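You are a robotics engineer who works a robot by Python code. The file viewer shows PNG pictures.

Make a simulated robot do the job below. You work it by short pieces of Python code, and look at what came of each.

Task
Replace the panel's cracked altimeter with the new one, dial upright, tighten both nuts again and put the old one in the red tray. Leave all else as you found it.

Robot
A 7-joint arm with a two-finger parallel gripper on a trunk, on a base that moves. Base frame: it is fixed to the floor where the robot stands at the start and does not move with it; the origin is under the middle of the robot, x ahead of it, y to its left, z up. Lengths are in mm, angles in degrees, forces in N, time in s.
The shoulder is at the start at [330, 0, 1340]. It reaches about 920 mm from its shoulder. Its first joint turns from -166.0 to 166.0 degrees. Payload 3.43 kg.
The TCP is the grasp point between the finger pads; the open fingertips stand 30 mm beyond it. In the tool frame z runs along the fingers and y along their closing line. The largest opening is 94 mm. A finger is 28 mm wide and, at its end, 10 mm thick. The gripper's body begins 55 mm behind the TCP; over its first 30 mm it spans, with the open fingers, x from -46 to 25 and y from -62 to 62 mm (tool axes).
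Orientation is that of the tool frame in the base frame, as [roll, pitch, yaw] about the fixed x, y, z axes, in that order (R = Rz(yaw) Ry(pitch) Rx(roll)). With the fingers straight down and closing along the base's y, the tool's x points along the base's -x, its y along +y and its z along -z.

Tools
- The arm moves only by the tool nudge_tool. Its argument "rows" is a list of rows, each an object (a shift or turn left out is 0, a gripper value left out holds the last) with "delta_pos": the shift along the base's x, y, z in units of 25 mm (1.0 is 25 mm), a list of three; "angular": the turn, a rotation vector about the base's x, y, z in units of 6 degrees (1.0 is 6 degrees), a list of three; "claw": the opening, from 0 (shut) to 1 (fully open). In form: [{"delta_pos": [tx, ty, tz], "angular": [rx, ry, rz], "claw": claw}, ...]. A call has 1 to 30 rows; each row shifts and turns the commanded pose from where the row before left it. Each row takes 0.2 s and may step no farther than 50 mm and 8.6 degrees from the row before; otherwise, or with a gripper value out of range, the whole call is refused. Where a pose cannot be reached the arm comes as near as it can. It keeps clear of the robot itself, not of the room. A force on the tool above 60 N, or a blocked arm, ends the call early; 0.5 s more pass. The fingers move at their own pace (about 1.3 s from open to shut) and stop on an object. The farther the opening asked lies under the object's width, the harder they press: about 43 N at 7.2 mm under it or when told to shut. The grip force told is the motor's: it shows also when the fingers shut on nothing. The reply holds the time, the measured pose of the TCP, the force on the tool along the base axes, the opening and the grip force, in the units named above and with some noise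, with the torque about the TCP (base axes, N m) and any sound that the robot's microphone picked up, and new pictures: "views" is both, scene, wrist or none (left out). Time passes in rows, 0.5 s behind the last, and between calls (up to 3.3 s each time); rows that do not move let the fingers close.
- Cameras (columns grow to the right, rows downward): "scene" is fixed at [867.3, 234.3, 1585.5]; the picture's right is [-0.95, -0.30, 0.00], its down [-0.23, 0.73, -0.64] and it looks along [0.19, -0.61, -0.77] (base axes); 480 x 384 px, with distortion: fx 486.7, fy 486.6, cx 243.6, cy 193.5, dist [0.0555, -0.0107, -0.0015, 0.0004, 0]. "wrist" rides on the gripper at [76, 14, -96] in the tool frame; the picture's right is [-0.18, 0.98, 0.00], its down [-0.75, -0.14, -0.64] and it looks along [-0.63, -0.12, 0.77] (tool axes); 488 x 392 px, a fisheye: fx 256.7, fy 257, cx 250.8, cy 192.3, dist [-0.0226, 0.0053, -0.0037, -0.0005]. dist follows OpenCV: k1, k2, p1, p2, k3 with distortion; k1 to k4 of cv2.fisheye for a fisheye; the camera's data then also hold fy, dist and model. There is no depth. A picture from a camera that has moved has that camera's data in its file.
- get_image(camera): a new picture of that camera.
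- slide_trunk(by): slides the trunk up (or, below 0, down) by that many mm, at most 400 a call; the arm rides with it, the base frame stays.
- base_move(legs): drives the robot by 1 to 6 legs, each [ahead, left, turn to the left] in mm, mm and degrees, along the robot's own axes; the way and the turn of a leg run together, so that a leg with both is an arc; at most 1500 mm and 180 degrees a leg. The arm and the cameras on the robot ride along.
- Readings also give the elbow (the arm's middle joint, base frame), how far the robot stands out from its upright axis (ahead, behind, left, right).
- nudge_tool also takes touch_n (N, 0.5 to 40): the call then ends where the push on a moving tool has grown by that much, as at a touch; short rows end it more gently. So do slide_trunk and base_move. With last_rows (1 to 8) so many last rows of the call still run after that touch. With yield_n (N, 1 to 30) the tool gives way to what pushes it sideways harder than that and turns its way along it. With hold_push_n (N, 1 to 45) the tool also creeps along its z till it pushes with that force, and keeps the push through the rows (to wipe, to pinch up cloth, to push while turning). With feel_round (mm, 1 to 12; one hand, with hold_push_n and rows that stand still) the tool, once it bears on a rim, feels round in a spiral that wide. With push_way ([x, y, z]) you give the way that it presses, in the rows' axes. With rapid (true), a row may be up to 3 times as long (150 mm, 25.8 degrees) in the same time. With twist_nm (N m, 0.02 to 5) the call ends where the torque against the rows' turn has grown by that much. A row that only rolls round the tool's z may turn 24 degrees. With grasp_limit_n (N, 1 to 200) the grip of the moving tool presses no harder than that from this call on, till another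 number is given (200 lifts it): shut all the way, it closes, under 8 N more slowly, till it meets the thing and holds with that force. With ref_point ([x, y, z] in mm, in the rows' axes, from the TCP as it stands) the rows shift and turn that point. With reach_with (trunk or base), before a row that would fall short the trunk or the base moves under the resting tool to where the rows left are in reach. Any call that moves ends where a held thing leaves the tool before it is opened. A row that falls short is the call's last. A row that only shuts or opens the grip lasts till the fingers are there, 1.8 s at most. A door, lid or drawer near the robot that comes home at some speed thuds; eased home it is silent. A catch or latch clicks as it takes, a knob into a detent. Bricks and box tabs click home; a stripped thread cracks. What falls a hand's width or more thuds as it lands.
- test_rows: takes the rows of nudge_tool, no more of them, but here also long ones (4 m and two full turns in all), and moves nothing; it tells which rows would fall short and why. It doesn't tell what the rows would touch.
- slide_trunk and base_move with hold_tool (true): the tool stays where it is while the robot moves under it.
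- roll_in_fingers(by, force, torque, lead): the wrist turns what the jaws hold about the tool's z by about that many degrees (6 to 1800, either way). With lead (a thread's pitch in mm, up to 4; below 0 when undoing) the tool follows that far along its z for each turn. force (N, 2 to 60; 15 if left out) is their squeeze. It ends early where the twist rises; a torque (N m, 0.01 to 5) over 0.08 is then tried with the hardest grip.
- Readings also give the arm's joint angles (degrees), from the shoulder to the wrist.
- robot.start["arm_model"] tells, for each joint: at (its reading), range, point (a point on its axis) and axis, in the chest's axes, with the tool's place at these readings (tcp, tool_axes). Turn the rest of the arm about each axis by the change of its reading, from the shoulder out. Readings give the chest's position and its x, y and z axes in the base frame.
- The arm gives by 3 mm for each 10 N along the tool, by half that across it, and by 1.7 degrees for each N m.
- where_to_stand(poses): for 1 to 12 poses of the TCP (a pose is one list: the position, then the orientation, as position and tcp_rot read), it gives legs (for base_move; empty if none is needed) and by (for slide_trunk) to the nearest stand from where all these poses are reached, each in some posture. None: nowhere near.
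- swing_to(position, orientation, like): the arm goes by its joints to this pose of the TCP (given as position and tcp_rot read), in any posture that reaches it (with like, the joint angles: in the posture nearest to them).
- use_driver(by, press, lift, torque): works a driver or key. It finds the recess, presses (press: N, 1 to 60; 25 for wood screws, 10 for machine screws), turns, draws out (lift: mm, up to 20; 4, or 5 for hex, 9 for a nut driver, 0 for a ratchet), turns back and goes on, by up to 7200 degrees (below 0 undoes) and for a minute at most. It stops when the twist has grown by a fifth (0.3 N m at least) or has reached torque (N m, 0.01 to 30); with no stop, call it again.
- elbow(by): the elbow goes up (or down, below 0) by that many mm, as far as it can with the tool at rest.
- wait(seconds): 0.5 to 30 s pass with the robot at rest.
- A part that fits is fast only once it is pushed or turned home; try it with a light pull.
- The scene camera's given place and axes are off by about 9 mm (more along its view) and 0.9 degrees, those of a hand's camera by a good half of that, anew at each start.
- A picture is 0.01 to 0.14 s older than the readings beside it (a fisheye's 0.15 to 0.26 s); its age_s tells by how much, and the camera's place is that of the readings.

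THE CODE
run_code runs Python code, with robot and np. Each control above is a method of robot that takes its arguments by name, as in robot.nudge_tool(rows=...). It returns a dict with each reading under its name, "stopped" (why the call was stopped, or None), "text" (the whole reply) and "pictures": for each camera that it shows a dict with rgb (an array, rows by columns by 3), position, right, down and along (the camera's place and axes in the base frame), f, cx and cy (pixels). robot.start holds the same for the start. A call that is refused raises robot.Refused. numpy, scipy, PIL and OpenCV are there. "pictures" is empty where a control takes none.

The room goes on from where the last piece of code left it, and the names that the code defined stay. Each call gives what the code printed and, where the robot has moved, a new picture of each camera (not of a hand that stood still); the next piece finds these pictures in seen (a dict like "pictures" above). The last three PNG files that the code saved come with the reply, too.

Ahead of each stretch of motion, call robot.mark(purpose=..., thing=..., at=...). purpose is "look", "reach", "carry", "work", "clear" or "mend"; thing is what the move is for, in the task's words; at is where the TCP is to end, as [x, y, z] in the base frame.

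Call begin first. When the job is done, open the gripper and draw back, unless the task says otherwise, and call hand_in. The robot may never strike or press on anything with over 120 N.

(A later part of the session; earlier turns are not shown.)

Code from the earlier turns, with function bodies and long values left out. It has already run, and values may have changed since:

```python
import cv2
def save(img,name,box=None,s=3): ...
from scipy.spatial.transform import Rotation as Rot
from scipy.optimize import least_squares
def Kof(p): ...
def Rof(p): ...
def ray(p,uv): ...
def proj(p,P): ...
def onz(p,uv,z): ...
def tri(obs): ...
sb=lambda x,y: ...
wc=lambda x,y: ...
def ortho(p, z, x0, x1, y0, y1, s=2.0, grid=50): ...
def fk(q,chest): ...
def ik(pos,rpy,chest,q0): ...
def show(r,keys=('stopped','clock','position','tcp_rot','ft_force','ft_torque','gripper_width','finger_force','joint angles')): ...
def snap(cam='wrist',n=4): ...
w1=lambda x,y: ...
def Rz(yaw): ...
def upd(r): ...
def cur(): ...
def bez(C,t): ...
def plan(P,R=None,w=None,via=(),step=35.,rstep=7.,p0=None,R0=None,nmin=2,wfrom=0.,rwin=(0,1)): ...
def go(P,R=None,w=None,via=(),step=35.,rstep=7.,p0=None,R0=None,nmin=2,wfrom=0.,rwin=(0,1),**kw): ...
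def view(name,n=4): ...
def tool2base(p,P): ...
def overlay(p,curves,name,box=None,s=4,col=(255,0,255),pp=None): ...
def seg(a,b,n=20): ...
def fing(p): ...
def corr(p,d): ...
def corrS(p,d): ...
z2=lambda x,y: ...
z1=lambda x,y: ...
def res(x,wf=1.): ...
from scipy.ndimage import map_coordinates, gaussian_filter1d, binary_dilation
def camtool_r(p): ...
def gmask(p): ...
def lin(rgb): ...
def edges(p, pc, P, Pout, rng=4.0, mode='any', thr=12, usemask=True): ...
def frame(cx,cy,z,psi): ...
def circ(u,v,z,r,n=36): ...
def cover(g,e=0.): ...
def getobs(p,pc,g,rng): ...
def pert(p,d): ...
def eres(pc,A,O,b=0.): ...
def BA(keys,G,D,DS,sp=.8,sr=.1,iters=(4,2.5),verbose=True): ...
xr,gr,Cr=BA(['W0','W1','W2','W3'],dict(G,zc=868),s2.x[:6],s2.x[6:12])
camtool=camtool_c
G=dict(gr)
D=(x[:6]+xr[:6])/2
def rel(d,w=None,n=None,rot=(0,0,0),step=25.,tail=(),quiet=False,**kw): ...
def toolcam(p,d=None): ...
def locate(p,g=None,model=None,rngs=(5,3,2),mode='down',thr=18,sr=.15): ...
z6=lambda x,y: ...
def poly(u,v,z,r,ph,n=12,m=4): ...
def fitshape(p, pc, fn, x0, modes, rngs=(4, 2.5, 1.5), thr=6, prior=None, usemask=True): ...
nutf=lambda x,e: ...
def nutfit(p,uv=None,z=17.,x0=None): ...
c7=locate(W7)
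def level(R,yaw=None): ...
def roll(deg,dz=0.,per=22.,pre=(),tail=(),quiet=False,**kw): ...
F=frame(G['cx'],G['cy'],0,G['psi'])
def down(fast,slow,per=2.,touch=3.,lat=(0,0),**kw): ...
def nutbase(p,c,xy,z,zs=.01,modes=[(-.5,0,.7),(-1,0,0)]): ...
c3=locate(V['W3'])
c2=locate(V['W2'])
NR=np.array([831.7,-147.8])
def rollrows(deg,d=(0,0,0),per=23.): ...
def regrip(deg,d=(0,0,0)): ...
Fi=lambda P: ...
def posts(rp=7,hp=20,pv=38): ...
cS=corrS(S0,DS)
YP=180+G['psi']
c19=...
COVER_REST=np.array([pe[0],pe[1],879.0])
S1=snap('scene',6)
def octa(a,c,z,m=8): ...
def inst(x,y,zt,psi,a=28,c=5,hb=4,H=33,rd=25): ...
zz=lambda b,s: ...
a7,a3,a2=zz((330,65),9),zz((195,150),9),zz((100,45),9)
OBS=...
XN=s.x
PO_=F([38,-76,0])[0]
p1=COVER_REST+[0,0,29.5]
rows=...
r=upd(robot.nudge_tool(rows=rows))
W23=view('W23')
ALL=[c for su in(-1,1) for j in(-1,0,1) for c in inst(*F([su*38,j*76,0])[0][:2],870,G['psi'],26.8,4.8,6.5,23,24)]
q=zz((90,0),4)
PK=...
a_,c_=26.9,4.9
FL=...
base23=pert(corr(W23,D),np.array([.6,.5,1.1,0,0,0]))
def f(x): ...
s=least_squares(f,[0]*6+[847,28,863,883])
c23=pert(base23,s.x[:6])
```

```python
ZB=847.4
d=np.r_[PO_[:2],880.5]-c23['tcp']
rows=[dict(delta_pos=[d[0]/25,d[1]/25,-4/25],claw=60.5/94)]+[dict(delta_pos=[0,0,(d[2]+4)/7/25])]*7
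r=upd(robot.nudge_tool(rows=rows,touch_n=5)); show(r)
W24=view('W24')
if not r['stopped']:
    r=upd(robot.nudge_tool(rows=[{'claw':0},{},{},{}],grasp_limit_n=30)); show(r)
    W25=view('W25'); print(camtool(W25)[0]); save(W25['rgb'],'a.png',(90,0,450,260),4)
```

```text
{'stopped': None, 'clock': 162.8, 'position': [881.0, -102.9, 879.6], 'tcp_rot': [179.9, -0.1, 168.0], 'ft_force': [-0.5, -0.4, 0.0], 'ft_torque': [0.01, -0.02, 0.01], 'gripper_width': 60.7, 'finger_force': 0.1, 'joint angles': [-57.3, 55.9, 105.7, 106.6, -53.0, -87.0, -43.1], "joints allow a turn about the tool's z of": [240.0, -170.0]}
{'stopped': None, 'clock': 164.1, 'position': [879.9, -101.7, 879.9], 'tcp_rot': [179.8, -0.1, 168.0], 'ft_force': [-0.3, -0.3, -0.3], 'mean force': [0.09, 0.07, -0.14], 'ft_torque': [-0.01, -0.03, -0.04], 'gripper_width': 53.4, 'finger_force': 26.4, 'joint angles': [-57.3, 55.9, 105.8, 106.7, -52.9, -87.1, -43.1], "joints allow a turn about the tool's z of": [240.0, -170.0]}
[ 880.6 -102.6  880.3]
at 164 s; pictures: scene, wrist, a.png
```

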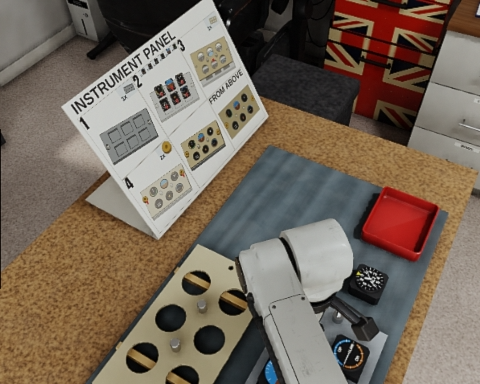

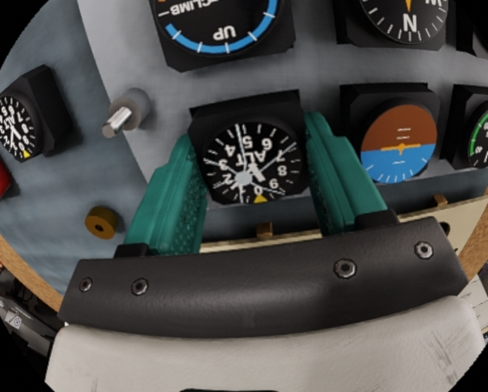

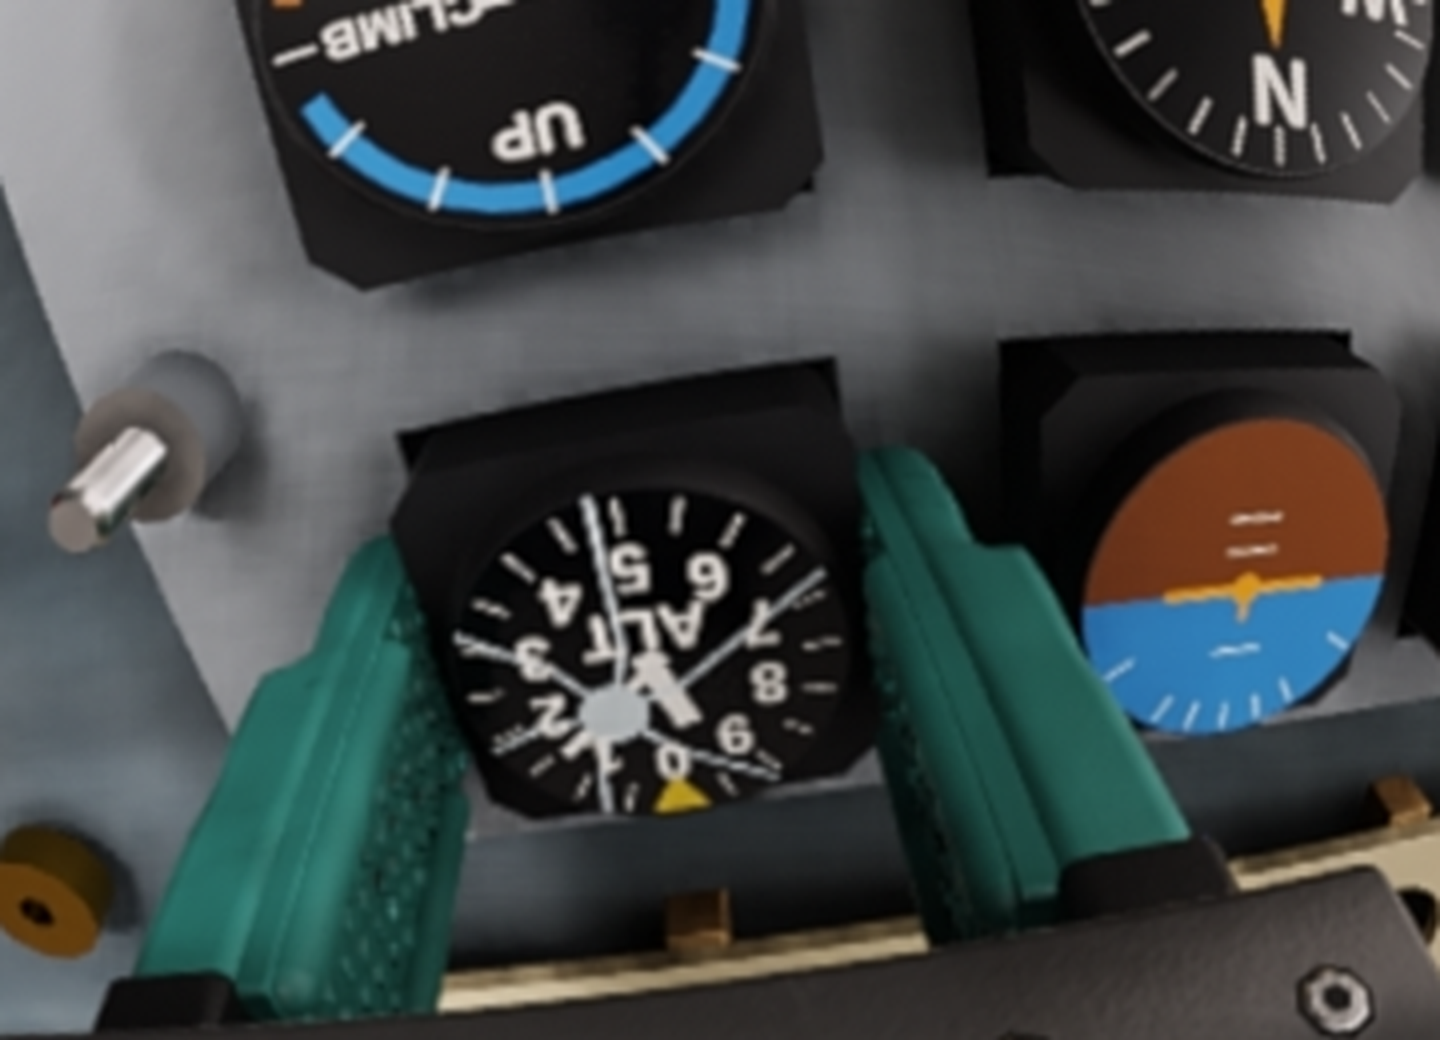

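```python
cW0=Cr['W0'];cW1=Cr['W1']
tr=[tri([(cS,sb(*a)),(cW0,wc(*b))]) for a,b in (((1000,415),(842,480)),((712,295),(830,648)),((828,84),(596,642)),((1096,182),(574,488)))]
for t in tr: print(t)
TC=np.mean([t[0] for t in tr],0); print(TC, onz(cW1,[(185,11),(299,12),(291,97),(189,97)],TC[2]).mean(0))
robot.mark(purpose='carry',thing='cracked altimeter',at=[TC[0],TC[1],878])
r=upd(robot.nudge_tool(rows=[dict(delta_pos=[0,0,k/25]) for k in (3,4,5,5,5,3)],touch_n=10)); show(r)
W26=view('W26'); print(camtool(W26)[0]); save(W26['rgb'],'a.png',(90,0,450,260),4)
```

```text
(array([ 713.9, -309.8,  858.6]), [array([0.7, 1.3]), array([-1. ,  1.5])])
(array([ 819. , -329. ,  862.7]), [array([0.4, 1.5]), array([-1.1,  1.4])])
(array([ 791.5, -453.6,  858.7]), [array([0., 0.]), array([-0.,  0.])])
(array([ 689.3, -429.9,  861.9]), [array([-0.1, -0.2]), array([ 0.2, -0.2])])
[ 753.4 -380.6  860.5] [ 755.1 -378.8  860.5]
{'stopped': None, 'clock': 165.7, 'position': [879.9, -101.3, 905.9], 'tcp_rot': [179.8, -0.1, 168.0], 'ft_force': [-0.3, 0.6, -1.6], 'ft_torque': [0.03, -0.01, -0.02], 'gripper_width': 53.4, 'finger_force': 26.3, 'joint angles': [-57.0, 57.3, 103.5, 109.3, -54.9, -89.9, -44.2], "joints allow a turn about the tool's z of": [240.0, -160.0]}
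[ 880.2 -103.8  904.5]
at 166 s; pictures: scene, wrist, a.png
```

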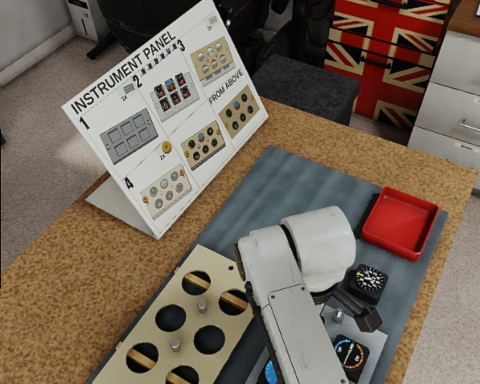

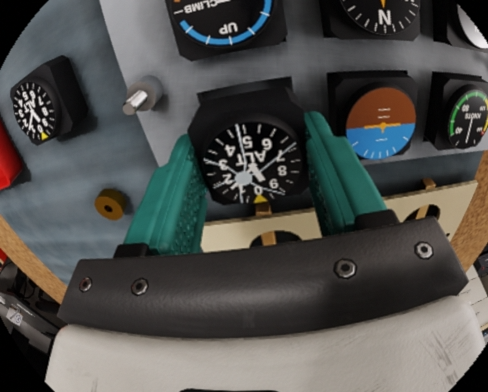

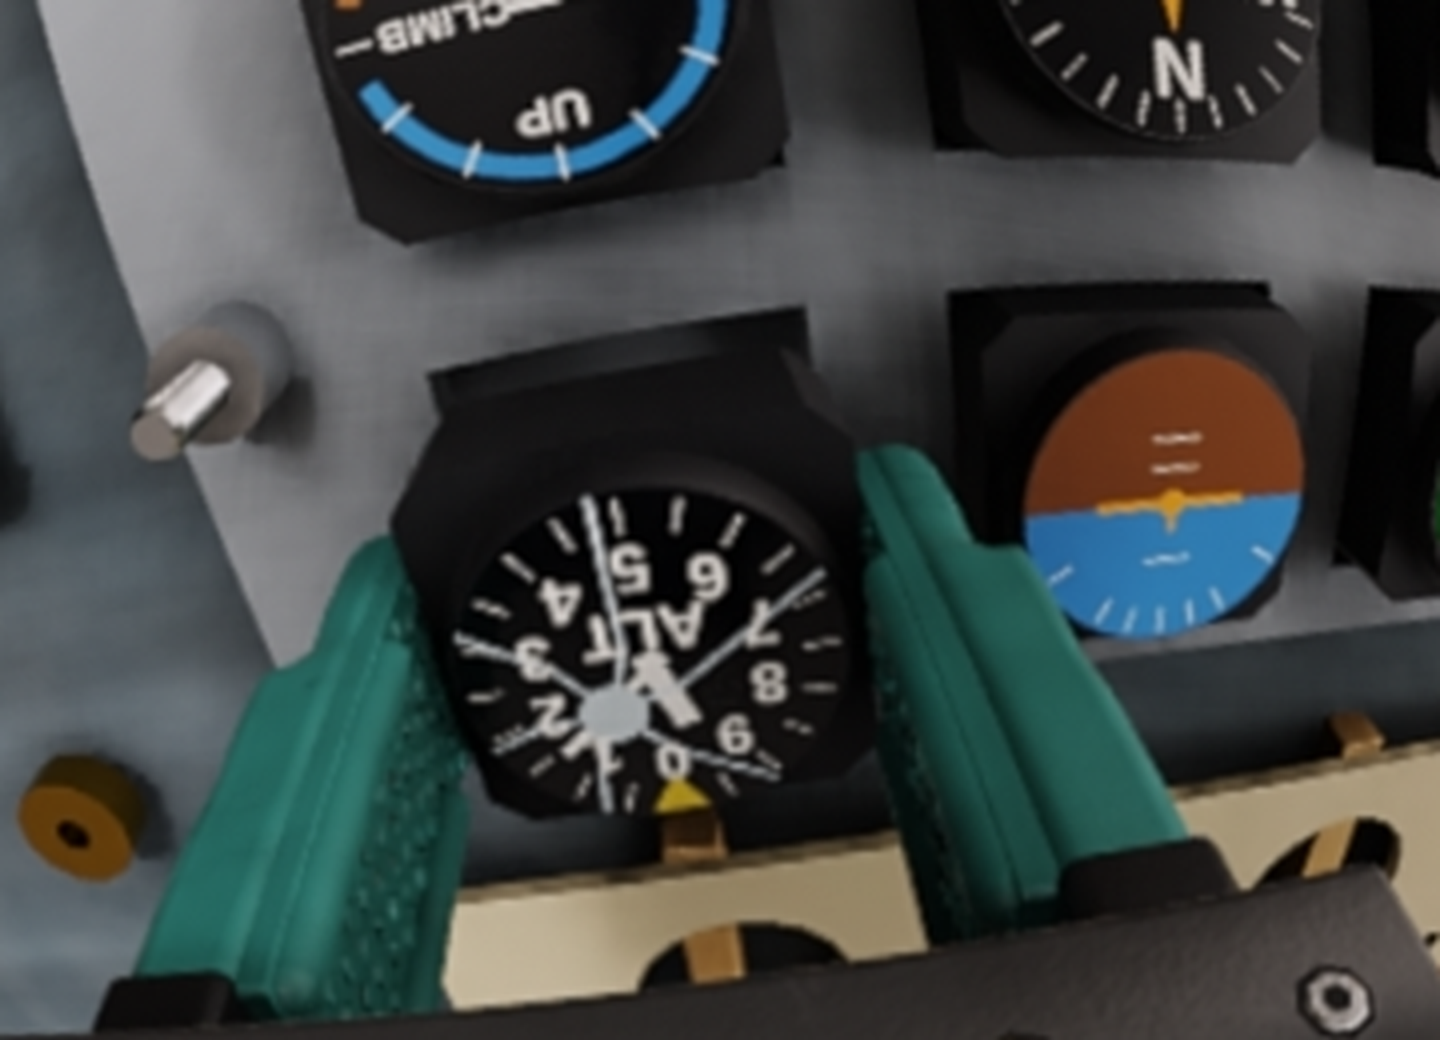

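```python
p0=np.r_[PO_[:2],905.5]; pe=np.array([754.3,-379.7,890])
via=[p0+[0,0,60],p0+[-5,-12,75],[pe[0]+10,pe[1]+25,965],[pe[0],pe[1],960]]
print(bez([p0,*via,pe],np.linspace(0,1,11)))
go(pe,None,via=via,p0=p0,step=35)
r=down(4,20,touch=4)
W27=view('W27'); print(camtool(W27)[0])
```

```text
[[ 880.7 -102.3  905.5]
 [ 879.4 -105.4  931.2]
 [ 872.9 -119.6  948.8]
 [ 859.9 -147.9  959.6]
 [ 841.2 -188.8  964.7]
 [ 819.1 -236.9  964.9]
 [ 796.7 -285.8  960.9]
 [ 777.3 -328.3  952.5]
 [ 763.4 -359.1  939.2]
 [ 756.1 -375.6  919.2]
 [ 754.3 -379.7  890. ]]
{'stopped': None, 'clock': 169.4, 'position': [754.2, -379.5, 888.3], 'tcp_rot': [179.9, -0.1, 168.0], 'ft_force': [-0.5, 0.3, -0.4], 'ft_torque': [0.01, 0.0, 0.02], 'gripper_width': 53.4, 'finger_force': 26.7, 'joint angles': [-7.1, 47.9, 93.0, 100.3, -48.2, -94.9, -80.4], "joints allow a turn about the tool's z of": [270.0, -120.0]}
{'stopped': "stopped in row 8: the force on the tool changed by as much as was asked; the commanded pose now lies on the row's line, as far along as the tool got", 'clock': 171.5, 'position': [755.0, -379.3, 876.2], 'tcp_rot': [179.8, -0.1, 168.0], 'ft_force': [-0.1, 0.3, -1.8], 'ft_torque': [-0.02, -0.01, -0.02], 'gripper_width': 53.4, 'finger_force': 25.9, 'joint angles': [-7.2, 47.0, 93.7, 98.8, -47.0, -93.6, -79.6], "joints allow a turn about the tool's z of": [270.0, -130.0], 'stopped in row 8': "the force on the tool changed by as much as was asked; the commanded pose now lies on the row's line, as far along as the tool got"}
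[ 754.3 -380.9  875.1]
at 171 s; pictures: scene, wrist
```

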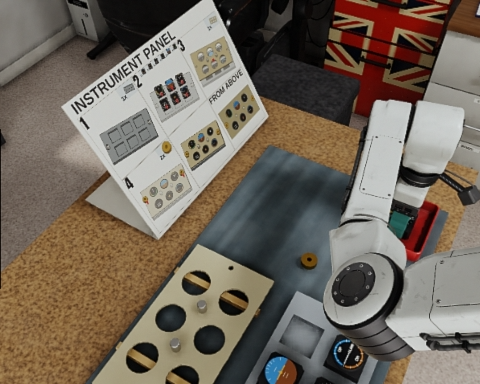

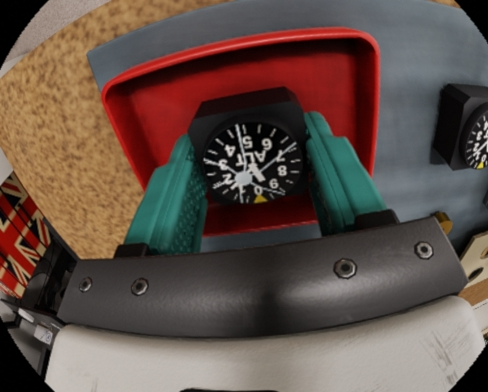

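```python
S2=snap('scene',6); save(S2['rgb'],'b.png',(260,280,360,370),10)
robot.mark(purpose='clear',thing='cracked altimeter',at=[754,-380,910])
r=upd(robot.nudge_tool(rows=[{'delta_pos':[0,0,-.5/25]},{'claw':64/94}])); show(r)
robot.mark(purpose='reach',thing='new altimeter',at=[XN[0],XN[1],875])
p0=np.array([754.3,-379.7,876.2]); pe=np.array([XN[0],XN[1],905.])
via=[p0+[0,0,55],p0+[0,0,70],pe+[0,0,45]]
go(pe,None,via=via,p0=p0,step=32)
W28=view('W28'); c28=corr(W28,D); c28=pert(c28,np.r_[pe-c28['tcp'],0,-.1,-.45]); print(camtool(W28)[0])
overlay(W28,inst(XN[0],XN[1],XN[2]+6.7,XN[3],26.9,4.9,6.7,30.5,24),'a.png',(170,50,330,200),7,pp=c28)
```

```text
{'stopped': None, 'clock': 172.3, 'position': [754.2, -378.3, 874.2], 'tcp_rot': [179.8, -0.2, 168.0], 'ft_force': [-0.1, 0.7, 0.2], 'ft_torque': [0.0, 0.02, -0.02], 'gripper_width': 64.3, 'finger_force': 0.0, 'joint angles': [-7.4, 46.9, 93.8, 98.9, -47.0, -93.5, -79.5], "joints allow a turn about the tool's z of": [270.0, -130.0]}
{'stopped': None, 'clock': 174.7, 'position': [792.6, -230.3, 904.0], 'tcp_rot': [179.8, -0.1, 168.0], 'ft_force': [0.3, -0.6, -0.2], 'ft_torque': [0.02, 0.0, 0.02], 'gripper_width': 64.3, 'finger_force': 0.1, 'joint angles': [-37.4, 53.7, 106.0, 115.5, -51.0, -93.3, -70.1], "joints allow a turn about the tool's z of": [270.0, -130.0]}
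[ 792.7 -231.2  904.2]
at 175 s; pictures: scene, wrist, b.png, a.png
```

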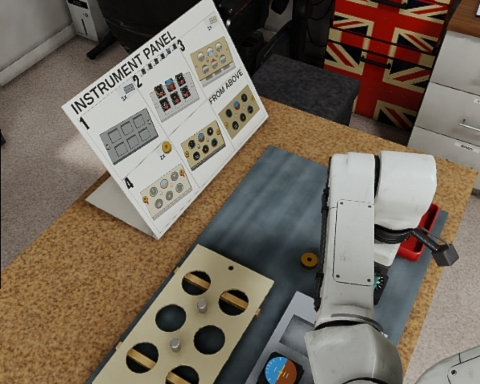

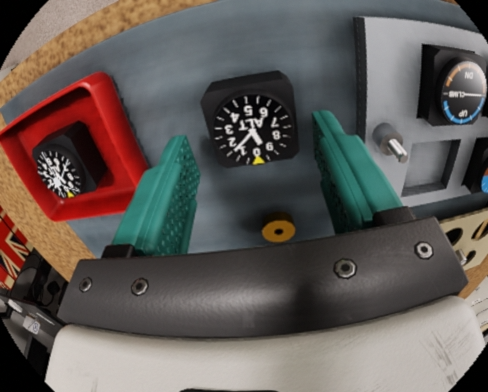

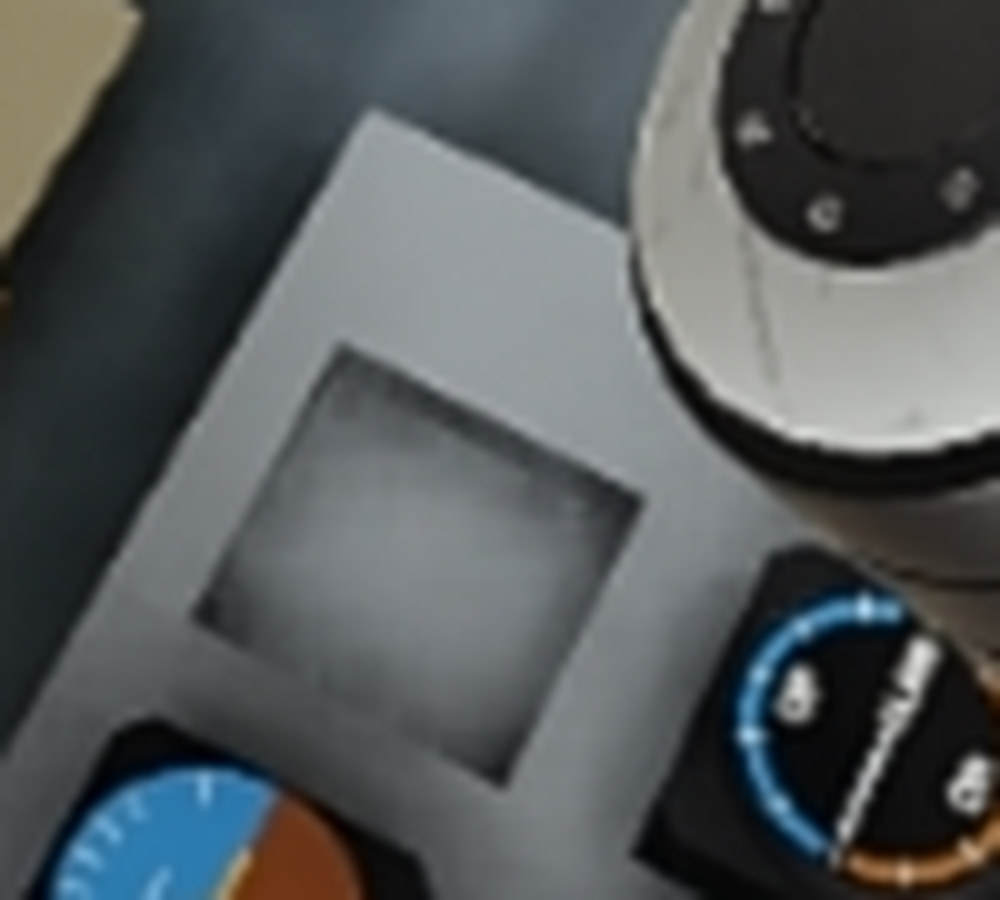

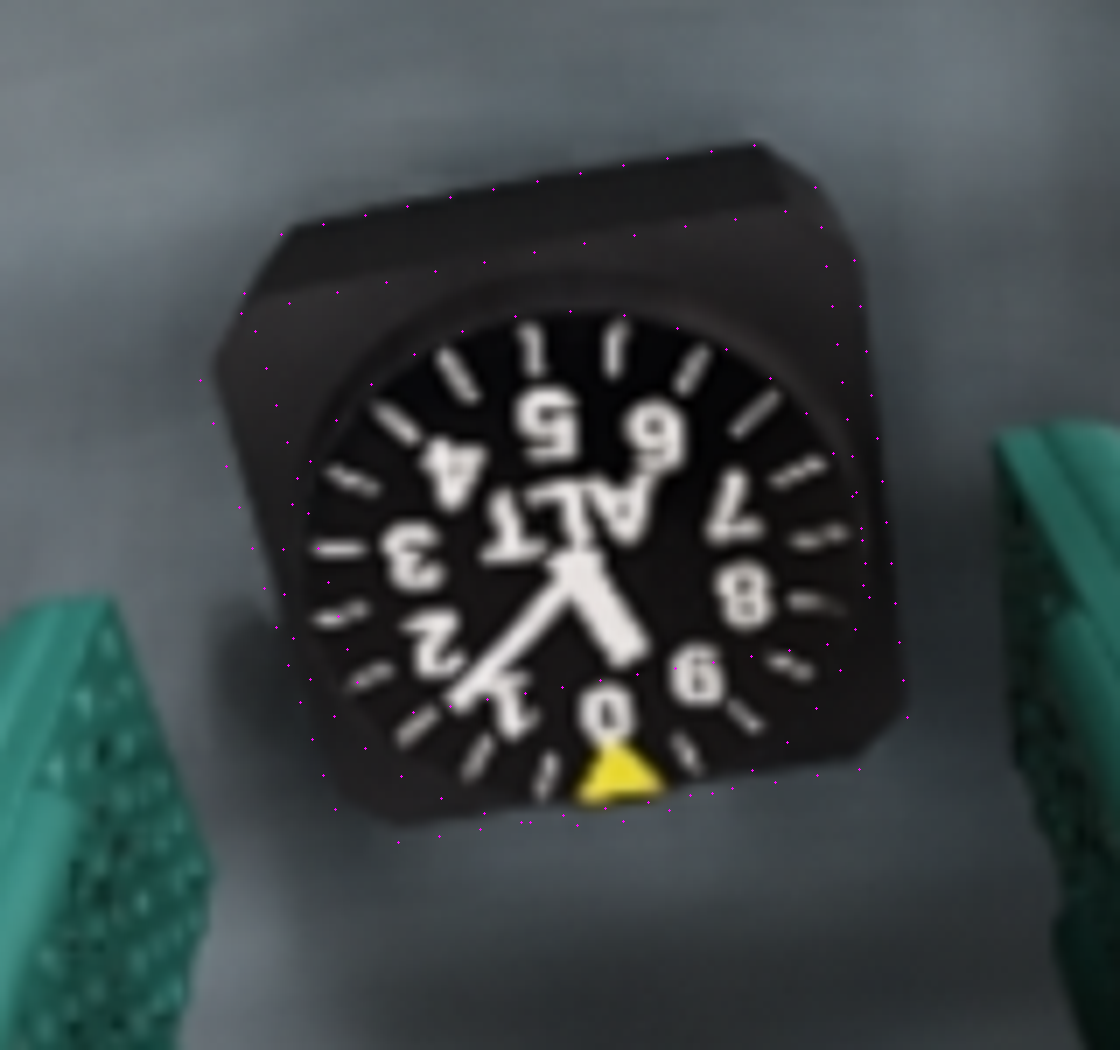

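```python
def samp(p,pc,P,sig=.8):
    g=cv2.GaussianBlur(p['rgb'].astype(np.float32).mean(2),(0,0),sig); uv=proj(pc,P)
    return map_coordinates(g,[uv[:,1],uv[:,0]],order=1,mode='nearest')
def align(pA,cA,pB,cB,groups,x0,ctr,prior=(5,5,5,.3,.3,2),sigs=(2,1.2,.8),maskB=True):
    # rigid motion x of the point groups (about ctr) so that picture B shows them as picture A did
    x=np.array(x0,float); x0=x.copy(); ctr=np.array(ctr,float)
    mv=lambda P,x:(P-ctr)@Rot.from_rotvec(x[3:],degrees=True).as_matrix().T+ctr+x[:3]
    def vis(p,c,P):
        uv=proj(c,P); H,W=p['rgb'].shape[:2]; ok=(uv[:,0]>4)&(uv[:,0]<W-5)&(uv[:,1]>4)&(uv[:,1]<H-5)
        m=gmask(p); ui=np.clip(uv.round().astype(int),0,[W-1,H-1]); return ok&~m[ui[:,1],ui[:,0]]
    groups=[P[vis(pA,cA,P)&vis(pB,cB,mv(P,x))] for P in groups]; groups=[P for P in groups if len(P)>60]
    nz=lambda v:(v-v.mean())/(v.std()+1e-6)
    for sg in sigs:
        TA=[nz(samp(pA,cA,P,sg)) for P in groups]
        gB=cv2.GaussianBlur(pB['rgb'].astype(np.float32).mean(2),(0,0),sg).astype(float)
        def f(x):
            o=[]
            for P,T in zip(groups,TA):
                uv=proj(cB,mv(P,x)); e=(nz(map_coordinates(gB,[uv[:,1],uv[:,0]],order=1,mode='nearest'))-T)/.5
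                o.append(np.sign(e)*np.sqrt(np.log1p(e*e))*.5)
            return np.r_[np.concatenate(o),(x-x0)/np.array(prior)]
        s=least_squares(lambda y:f(y-10),x+10,diff_step=1e-3); x=s.x-10
    with np.printoptions(precision=2): print('align',x,'rms',np.sqrt(np.mean(s.fun**2)).round(3),[len(P) for P in groups])
    return x
def disc(r0,r1,st=.7):
    g=np.mgrid[-r1:r1:st,-r1:r1:st].reshape(2,-1).T; rr=np.linalg.norm(g,axis=1); g=g[(rr>=r0)&(rr<=r1)]; return np.c_[g,np.zeros(len(g))]
tc=toolcam(W25)
DIAL=disc(11,22.8)+[0,0,13.1]
xo=align(W25,tc,W23,tc,[DIAL],[0,0,34.6,0,0,0],[0,0,13.1])
xn=align(W25,tc,W28,tc,[DIAL],[0,0,32,0,0,0],[0,0,13.1])
```

```text
align [ 1.02 -0.5  38.15  0.07  0.05  0.01] rms 0.165 [2548]
align [ 0.83  0.42 36.14  0.13  0.07  0.65] rms 0.318 [2548]
at 175 s; pictures: none, as the robot has not moved
```

```python
W29=view('W29')
xn=align(W25,tc,W29,tc,[DIAL],[0,0,32,0,0,0],[0,0,13.1])
_=align(W25,tc,W24,tc,[DIAL],[0,0,2,0,0,0],[0,0,13.1])
# base geometry from W25 (taken at rest)
PK=[(q(397,434),(1,-1,-1,-1)),(q(836,357),(1,-1,-1,1)),(q(999,341),(1,0,-1,-1)),(q(1351,331),(1,0,-1,1)),(q(1395,639),(1,1,1,-1)),(q(987,177),(-1,0,1,-1)),(q(814,191),(-1,-1,1,1))]
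FL=[(q(532,822),(38+a_,-76-a_+c_)),(q(492,800),(38+a_-c_,-76-a_)),(q(843,773),(38+a_,-76+a_-c_)),(q(389,528),(38-a_+c_,-76-a_)),(q(366,293),(-38+a_,-76-a_+c_)),(q(309,260),(-38+a_-c_,-76-a_)),(q(783,209),(-38+a_,-76+a_-c_)),(q(825,155),(-38+a_-c_,-76+a_)),(q(1391,205),(-38+a_,a_-c_))]
base25=corr(W25,D); base25=pert(base25,np.r_[np.r_[PO_[:2],880.5]-base25['tcp'],0,0,0])
def f(x):
    c=pert(base25,x[:6]); zb,h,zf,zs=x[6:]
    o=[proj(c,F([su*38+a*h,j*76+b*h,zb]))[0]-uv for uv,(su,j,a,b) in PK]+[proj(c,F([*L,zf]))[0]-uv for uv,L in FL]
    o+=[proj(c,[*NR,zs])[0]-q(76,527),proj(c,F([38,0,zf+6.7]))[0]-q(1246,584)]
    return np.r_[np.ravel(o)/.5,x[:3]/[1,1,.7],x[3:6]/.3]
s=least_squares(f,[0]*6+[847,28,863,883]); c25=pert(base25,s.x[:6])
with np.printoptions(precision=2): print(s.x,np.abs(s.fun).mean(),c25['tcp'],Rot.from_matrix(c25['R']).as_euler('xyz',degrees=True))
```

```text
align [ 0.83  0.42 36.13  0.13  0.07  0.65] rms 0.318 [2548]
align [0.7  0.22 0.75 0.04 0.07 0.5 ] rms 0.108 [2548]
[ -0.64  -0.31  -0.     0.34  -0.03  -0.15 849.88  27.5  863.75 881.17] 0.6372605128965235 [ 880.1  -102.62  880.5 ] [179.56  -0.15 167.7 ]
at 175 s; pictures: none, as the robot has not moved
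```

```python
r=upd(robot.wait(seconds=.5)); show(r)
W29=view('W29')
xn=align(W25,tc,W29,tc,[DIAL],[0,0,32,0,0,0],[0,0,13.1])
DIAL=disc(10.7,22.2)+[0,0,10.3]
xn=align(W25,tc,W29,tc,[DIAL],[0,0,32,0,0,0],[0,0,10.3])
xo=align(W25,tc,W23,tc,[DIAL],[0,0,34.6,0,0,0],[0,0,10.3])
```

```text
{'stopped': None, 'clock': 175.2, 'position': [792.5, -230.4, 903.8], 'tcp_rot': [179.8, -0.2, 168.0], 'ft_force': [0.8, 0.0, 0.1], 'mean force': [0.4, -0.15, -0.31], 'ft_torque': [-0.02, 0.01, 0.0], 'gripper_width': 64.3, 'finger_force': 0.1, 'joint angles': [-37.4, 53.7, 106.0, 115.5, -51.0, -93.3, -70.2]}
align [ 1.13  0.04 33.43  0.06  0.01  0.68] rms 0.318 [2548]
align [ 1.02  0.01 32.69  0.06  0.05  0.65] rms 0.31 [2423]
align [ 1.01 -0.48 37.08  0.06  0.04  0.  ] rms 0.172 [2423]
at 175 s; pictures: scene, wrist
```

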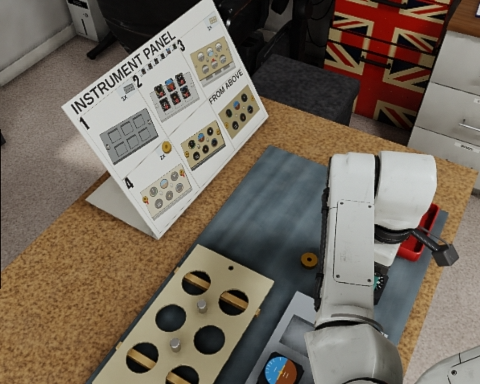

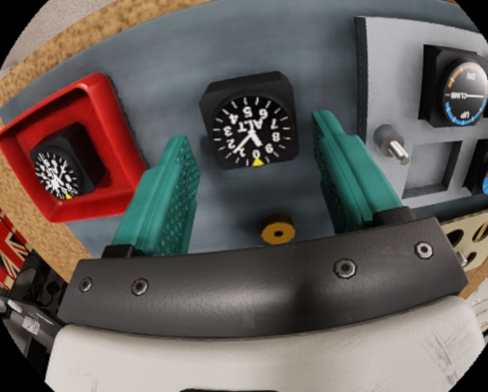

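```python
d=np.array([-.7,.15,-31.2]); 
r=rel(d,rot=[0,0,-.4],w=60.5,n=4,tail=[{},{'claw':0},{},{},{}])
EST=np.array([XN[0],XN[1],905.])+d
W30=view('W30'); print(camtool(W30)[0],EST)
xg=align(W25,tc,W30,tc,[DIAL],[0,0,1.5,0,0,0],[0,0,10.3]); save(W30['rgb'],'a.png',(90,0,450,260),4)
```

```text
{'stopped': None, 'clock': 177.9, 'position': [792.0, -231.5, 872.7], 'tcp_rot': [179.9, -0.2, 167.4], 'ft_force': [-0.2, -0.4, 0.1], 'mean force': [-0.27, 0.15, 0.27], 'ft_torque': [0.01, -0.01, -0.03], 'gripper_width': 53.6, 'finger_force': 25.8, 'joint angles': [-38.0, 52.0, 108.8, 112.0, -48.4, -89.9, -67.9], "joints allow a turn about the tool's z of": [270.0, -150.0]}
[ 793.1 -232.6  872.8] [ 792.1 -230.5  873.8]
align [ 1.17 -0.01  1.69  0.11  0.02  0.09] rms 0.293 [2423]
at 178 s; pictures: scene, wrist, a.png
```

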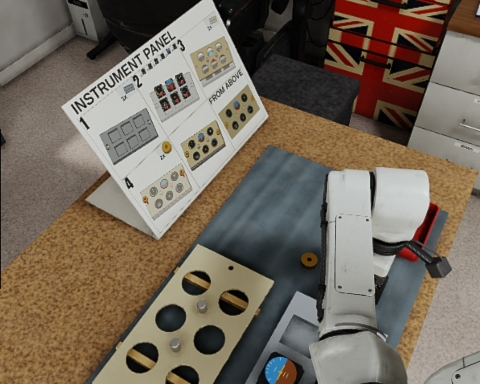

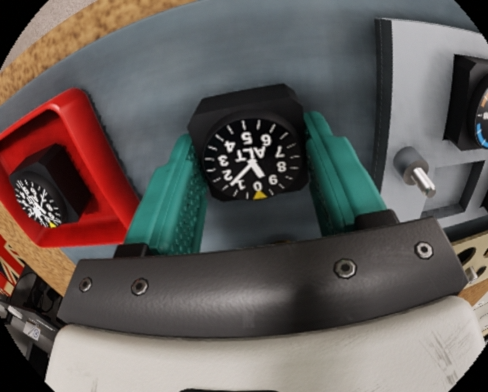

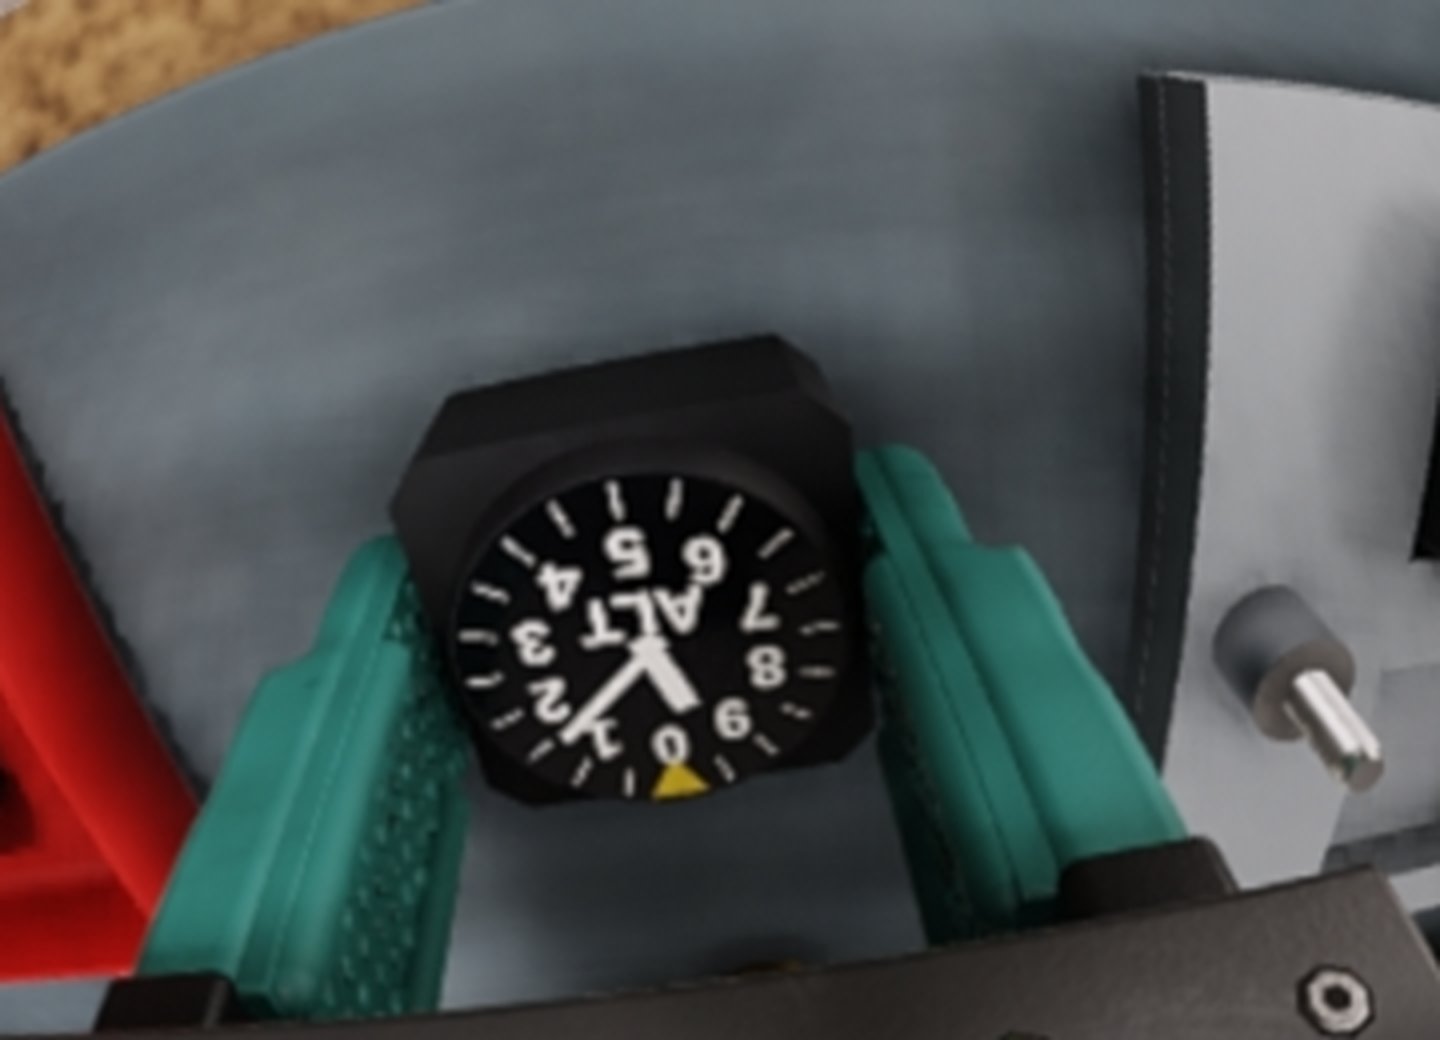

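```python
robot.mark(purpose='carry',thing='new altimeter',at=[881.3,-102.5,882])
p0=EST; pe=np.array([881.2,-102.4,901.])
via=[p0+[0,0,75],p0+[0,0,85],pe+[0,0,60],pe+[0,0,50]]
B=bez([p0,*via,pe],np.linspace(0,1,11)); print(Fi(B).T)
r=upd(robot.nudge_tool(rows=plan(pe,None,via=via,p0=p0,step=28)+[{},{},{}])); show(r)
W31=view('W31')
xg=align(W25,tc,W31,tc,[DIAL],[1,0,1.5,0,0,0],[0,0,10.3])
def rect(u0,u1,v0,v1,z,st=.8):
    g=np.mgrid[u0:u1:st,v0:v1:st].reshape(2,-1).T; return F(np.c_[g,np.full(len(g),z)])
BG=[F(disc(0,22.5,.9)+[su*38,j*76,870.4]) for su,j in((-1,-1),(-1,0),(1,0),(1,1))]+[rect(-60,-15,-149,-141,850),rect(18,60,-149,-141,850)]
def baseloc(p,guess):
    c=corr(p,D); c=pert(c,np.r_[np.array(guess)-c['tcp'],0,0,0])
    x=align(W25,c25,p,c,BG,np.zeros(6),guess,prior=(3,3,3,.3,.3,1))
    Rd=Rot.from_rotvec(x[3:],degrees=True).inv(); c=pert(c,np.r_[-Rd.apply(x[:3]),Rd.as_rotvec(degrees=True)])
    with np.printoptions(precision=2): print('tcp by picture',c['tcp'],Rot.from_matrix(c['R']).as_euler('xyz',degrees=True))
    return c
c31=baseloc(W31,pe)
oldfoot=c25['R'].T@(np.r_[PO_[:2],840]-c25['tcp'])
with np.printoptions(precision=2): print('foot',tool2base(c31,oldfoot+xg[:3]),'pocket',PO_)
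sq=lambda h,z:F(np.concatenate([seg([38+a*h,-76+b*h,z],[38+c*h,-76+d*h,z]) for a,b,c,d in((-1,-1,-1,1),(-1,1,1,1),(1,1,1,-1),(1,-1,-1,-1))]))
overlay(W31,[sq(27.5,849.9)],'a.png',(150,50,350,220),6,pp=c31)
```

```text
[[ -20.7  -20.2  -17.3  -11.    -1.9    8.9   19.7   28.8   35.    38.
    38.5]
 [-220.3 -219.1 -212.  -196.8 -174.5 -148.2 -121.8  -99.5  -84.3  -77.2
   -76. ]
 [ 873.8  905.3  926.9  940.8  948.9  952.2  951.4  946.5  937.   922.3
   901. ]]
{'stopped': None, 'clock': 181.2, 'position': [880.3, -100.5, 899.5], 'tcp_rot': [179.9, -0.2, 167.4], 'ft_force': [-0.2, 0.0, -2.1], 'mean force': [0.06, 0.22, -1.36], 'ft_torque': [0.02, 0.0, -0.03], 'gripper_width': 53.6, 'finger_force': 27.0, 'joint angles': [-55.0, 61.3, 106.7, 108.3, -57.6, -85.1, -46.3], "joints allow a turn about the tool's z of": [240.0, -160.0]}
align [1.2  0.   1.64 0.11 0.03 0.08] rms 0.291 [2423]
align [ 0.05  0.24  0.94 -0.44  0.14  0.1 ] rms 0.111 [874, 551, 1947, 240, 570, 382]
tcp by picture [ 881.15 -102.63  900.06] [179.52  -0.25 167.18]
foot [[ 880.56 -102.    857.93]] pocket [ 880.75 -102.32    0.  ]
at 181 s; pictures: scene, wrist, a.png
```

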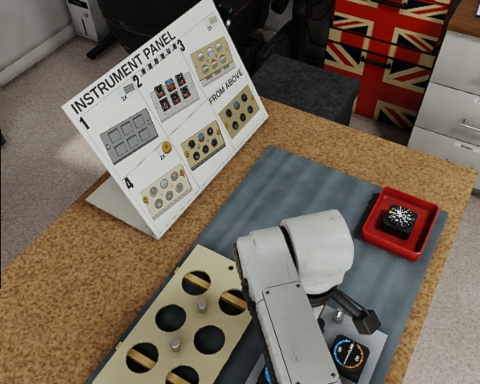

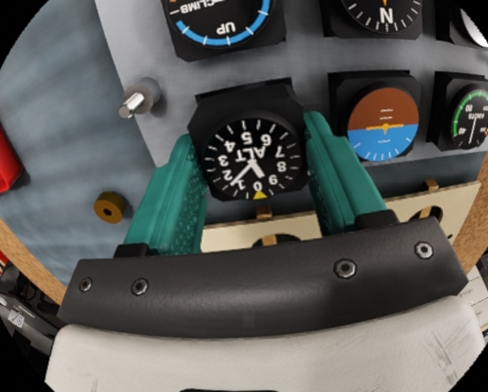

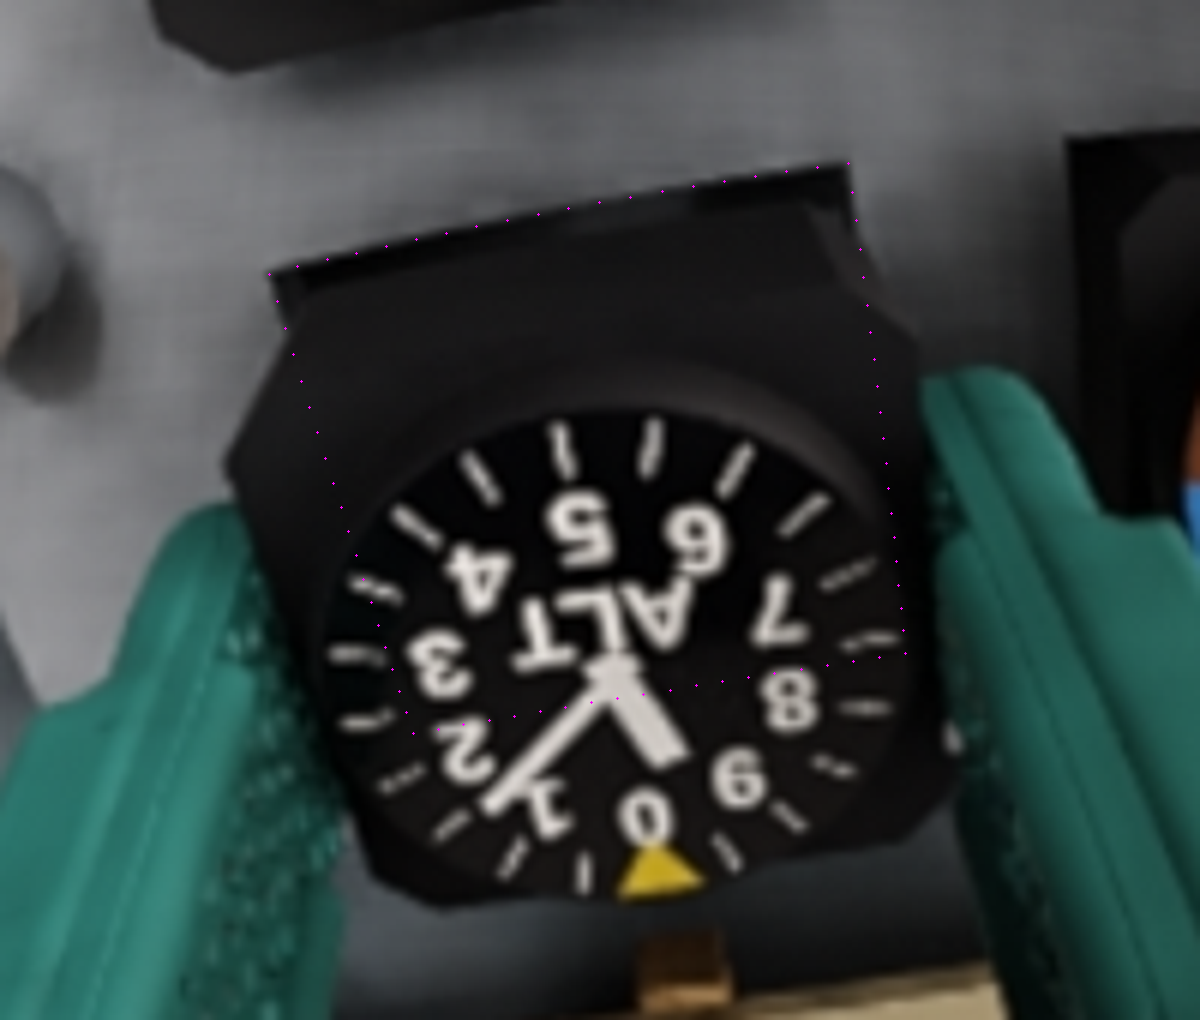

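```python
rows=[dict(delta_pos=[.15/25,-.25/25,-1.5/25],angular=[0,0,.1/6])]+[dict(delta_pos=[0,0,-1.5/25])]*4+[dict(delta_pos=[0,0,-2/25])]*7
r=upd(robot.nudge_tool(rows=rows+[{},{}],touch_n=6)); show(r)
if r['stopped']: r=upd(robot.wait(seconds=.5)); show(r)
W32=view('W32'); print(camtool(W32)[0])
xg=align(W25,tc,W32,tc,[DIAL],[1,0,1.5,0,0,0],[0,0,10.3])
c32=baseloc(W32,[881.2,-102.7,r['position'][2]+.7]); print('foot',tool2base(c32,oldfoot+xg[:3]))
```

```text
{'stopped': "stopped in row 13: the force on the tool changed by as much as was asked; the commanded pose now lies on the row's line, as far along as the tool got", 'clock': 184.4, 'position': [881.6, -102.5, 880.8], 'tcp_rot': [179.9, -0.2, 167.4], 'ft_force': [0.4, -0.4, -1.1], 'ft_torque': [-0.01, 0.04, 0.04], 'gripper_width': 53.6, 'finger_force': 25.8, 'joint angles': [-55.1, 60.0, 107.9, 106.2, -56.1, -83.6, -45.3], "joints allow a turn about the tool's z of": [240.0, -170.0], 'stopped in row 13': "the force on the tool changed by as much as was asked; the commanded pose now lies on the row's line, as far along as the tool got"}
{'stopped': None, 'clock': 184.9, 'position': [881.6, -102.6, 880.9], 'tcp_rot': [179.9, -0.2, 167.4], 'ft_force': [-1.2, 0.9, -0.9], 'mean force': [0.17, 0.15, -1.16], 'ft_torque': [0.0, 0.0, 0.01], 'gripper_width': 53.6, 'finger_force': 26.0, 'joint angles': [-55.1, 59.9, 107.9, 106.2, -56.1, -83.6, -45.3]}
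[ 881.2 -101.6  880.8]
align [1.2  0.   1.63 0.11 0.03 0.08] rms 0.292 [2423]
align [-0.64 -0.02 -0.62 -0.25  0.07  0.19] rms 0.059 [829, 594, 1949, 223, 570, 382]
tcp by picture [ 881.84 -102.69  882.23] [179.6   -0.24 167.18]
foot [[ 881.2 -102.1  840.1]]
at 185 s; pictures: scene, wrist
```

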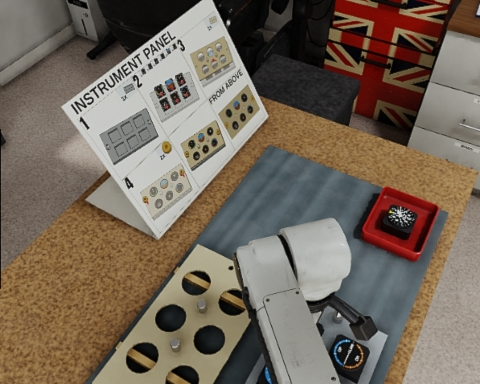

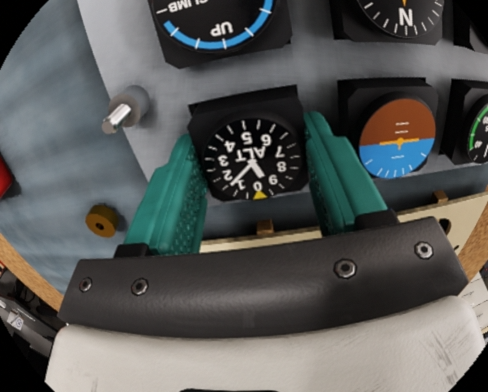

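```python
robot.mark(purpose='clear',thing='new altimeter',at=[881,-102.5,915])
r=upd(robot.nudge_tool(rows=[{'delta_pos':[-.3/25,0,-.6/25]},{'claw':60.5/94}],grasp_limit_n=200)); show(r)
robot.mark(purpose='reach',thing='panel cover',at=[1058,-64,878.5])
p1=np.array([881.3,-102.7,881.6+26]); pe=np.array([1058.0,-63.8,904])
rows=[{'delta_pos':[0,0,k/25]} for k in (4,9,13)]+plan(pe,None,w=94,via=[p1+[0,0,35],pe+[-5,0,45]],p0=p1,wfrom=.05,step=30)+[{},{},{}]
r=upd(robot.nudge_tool(rows=rows)); show(r)
W33=view('W33')
G2=dict(G,cx=1058.3,cy=-63.9,zc=845.3)
c33=locate(W33,G2)
F2=frame(G2['cx'],G2['cy'],G2['zc'],G2['psi'])
overlay(W33,[F2(circ(0,sg*38,z,8,30)) for sg in(-1,1) for z in (0,19)]+list(cover(G2).values()),'a.png',(80,0,420,220),4,pp=c33)
```

```text
{'stopped': None, 'clock': 185.9, 'position': [881.0, -102.1, 879.6], 'tcp_rot': [179.9, -0.3, 167.4], 'ft_force': [-1.1, 0.7, 0.6], 'ft_torque': [0.0, -0.01, 0.01], 'gripper_width': 60.4, 'finger_force': 0.1, 'joint angles': [-55.2, 59.9, 108.0, 106.2, -56.0, -83.5, -45.3], "joints allow a turn about the tool's z of": [240.0, -170.0]}
{'stopped': None, 'clock': 189.4, 'position': [1058.0, -62.7, 902.5], 'tcp_rot': [179.9, -0.2, 167.4], 'ft_force': [-0.5, -0.4, 0.5], 'mean force': [0.06, -0.01, 0.21], 'ft_torque': [0.01, 0.03, 0.04], 'gripper_width': 93.8, 'finger_force': 0.1, 'joint angles': [-40.2, 64.7, 92.8, 71.3, -66.6, -80.0, -21.1], "joints allow a turn about the tool's z of": [190.0, -180.0]}
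tcp by picture [1058.01  -64.54  902.54] [179.88  -0.23 167.25] reading [1058.   -62.7  902.5] corr to camdata [-0.86  0.17  0.44 -0.02  0.04  0.  ] n 233 res 0.14
at 189 s; pictures: scene, wrist, a.png
```

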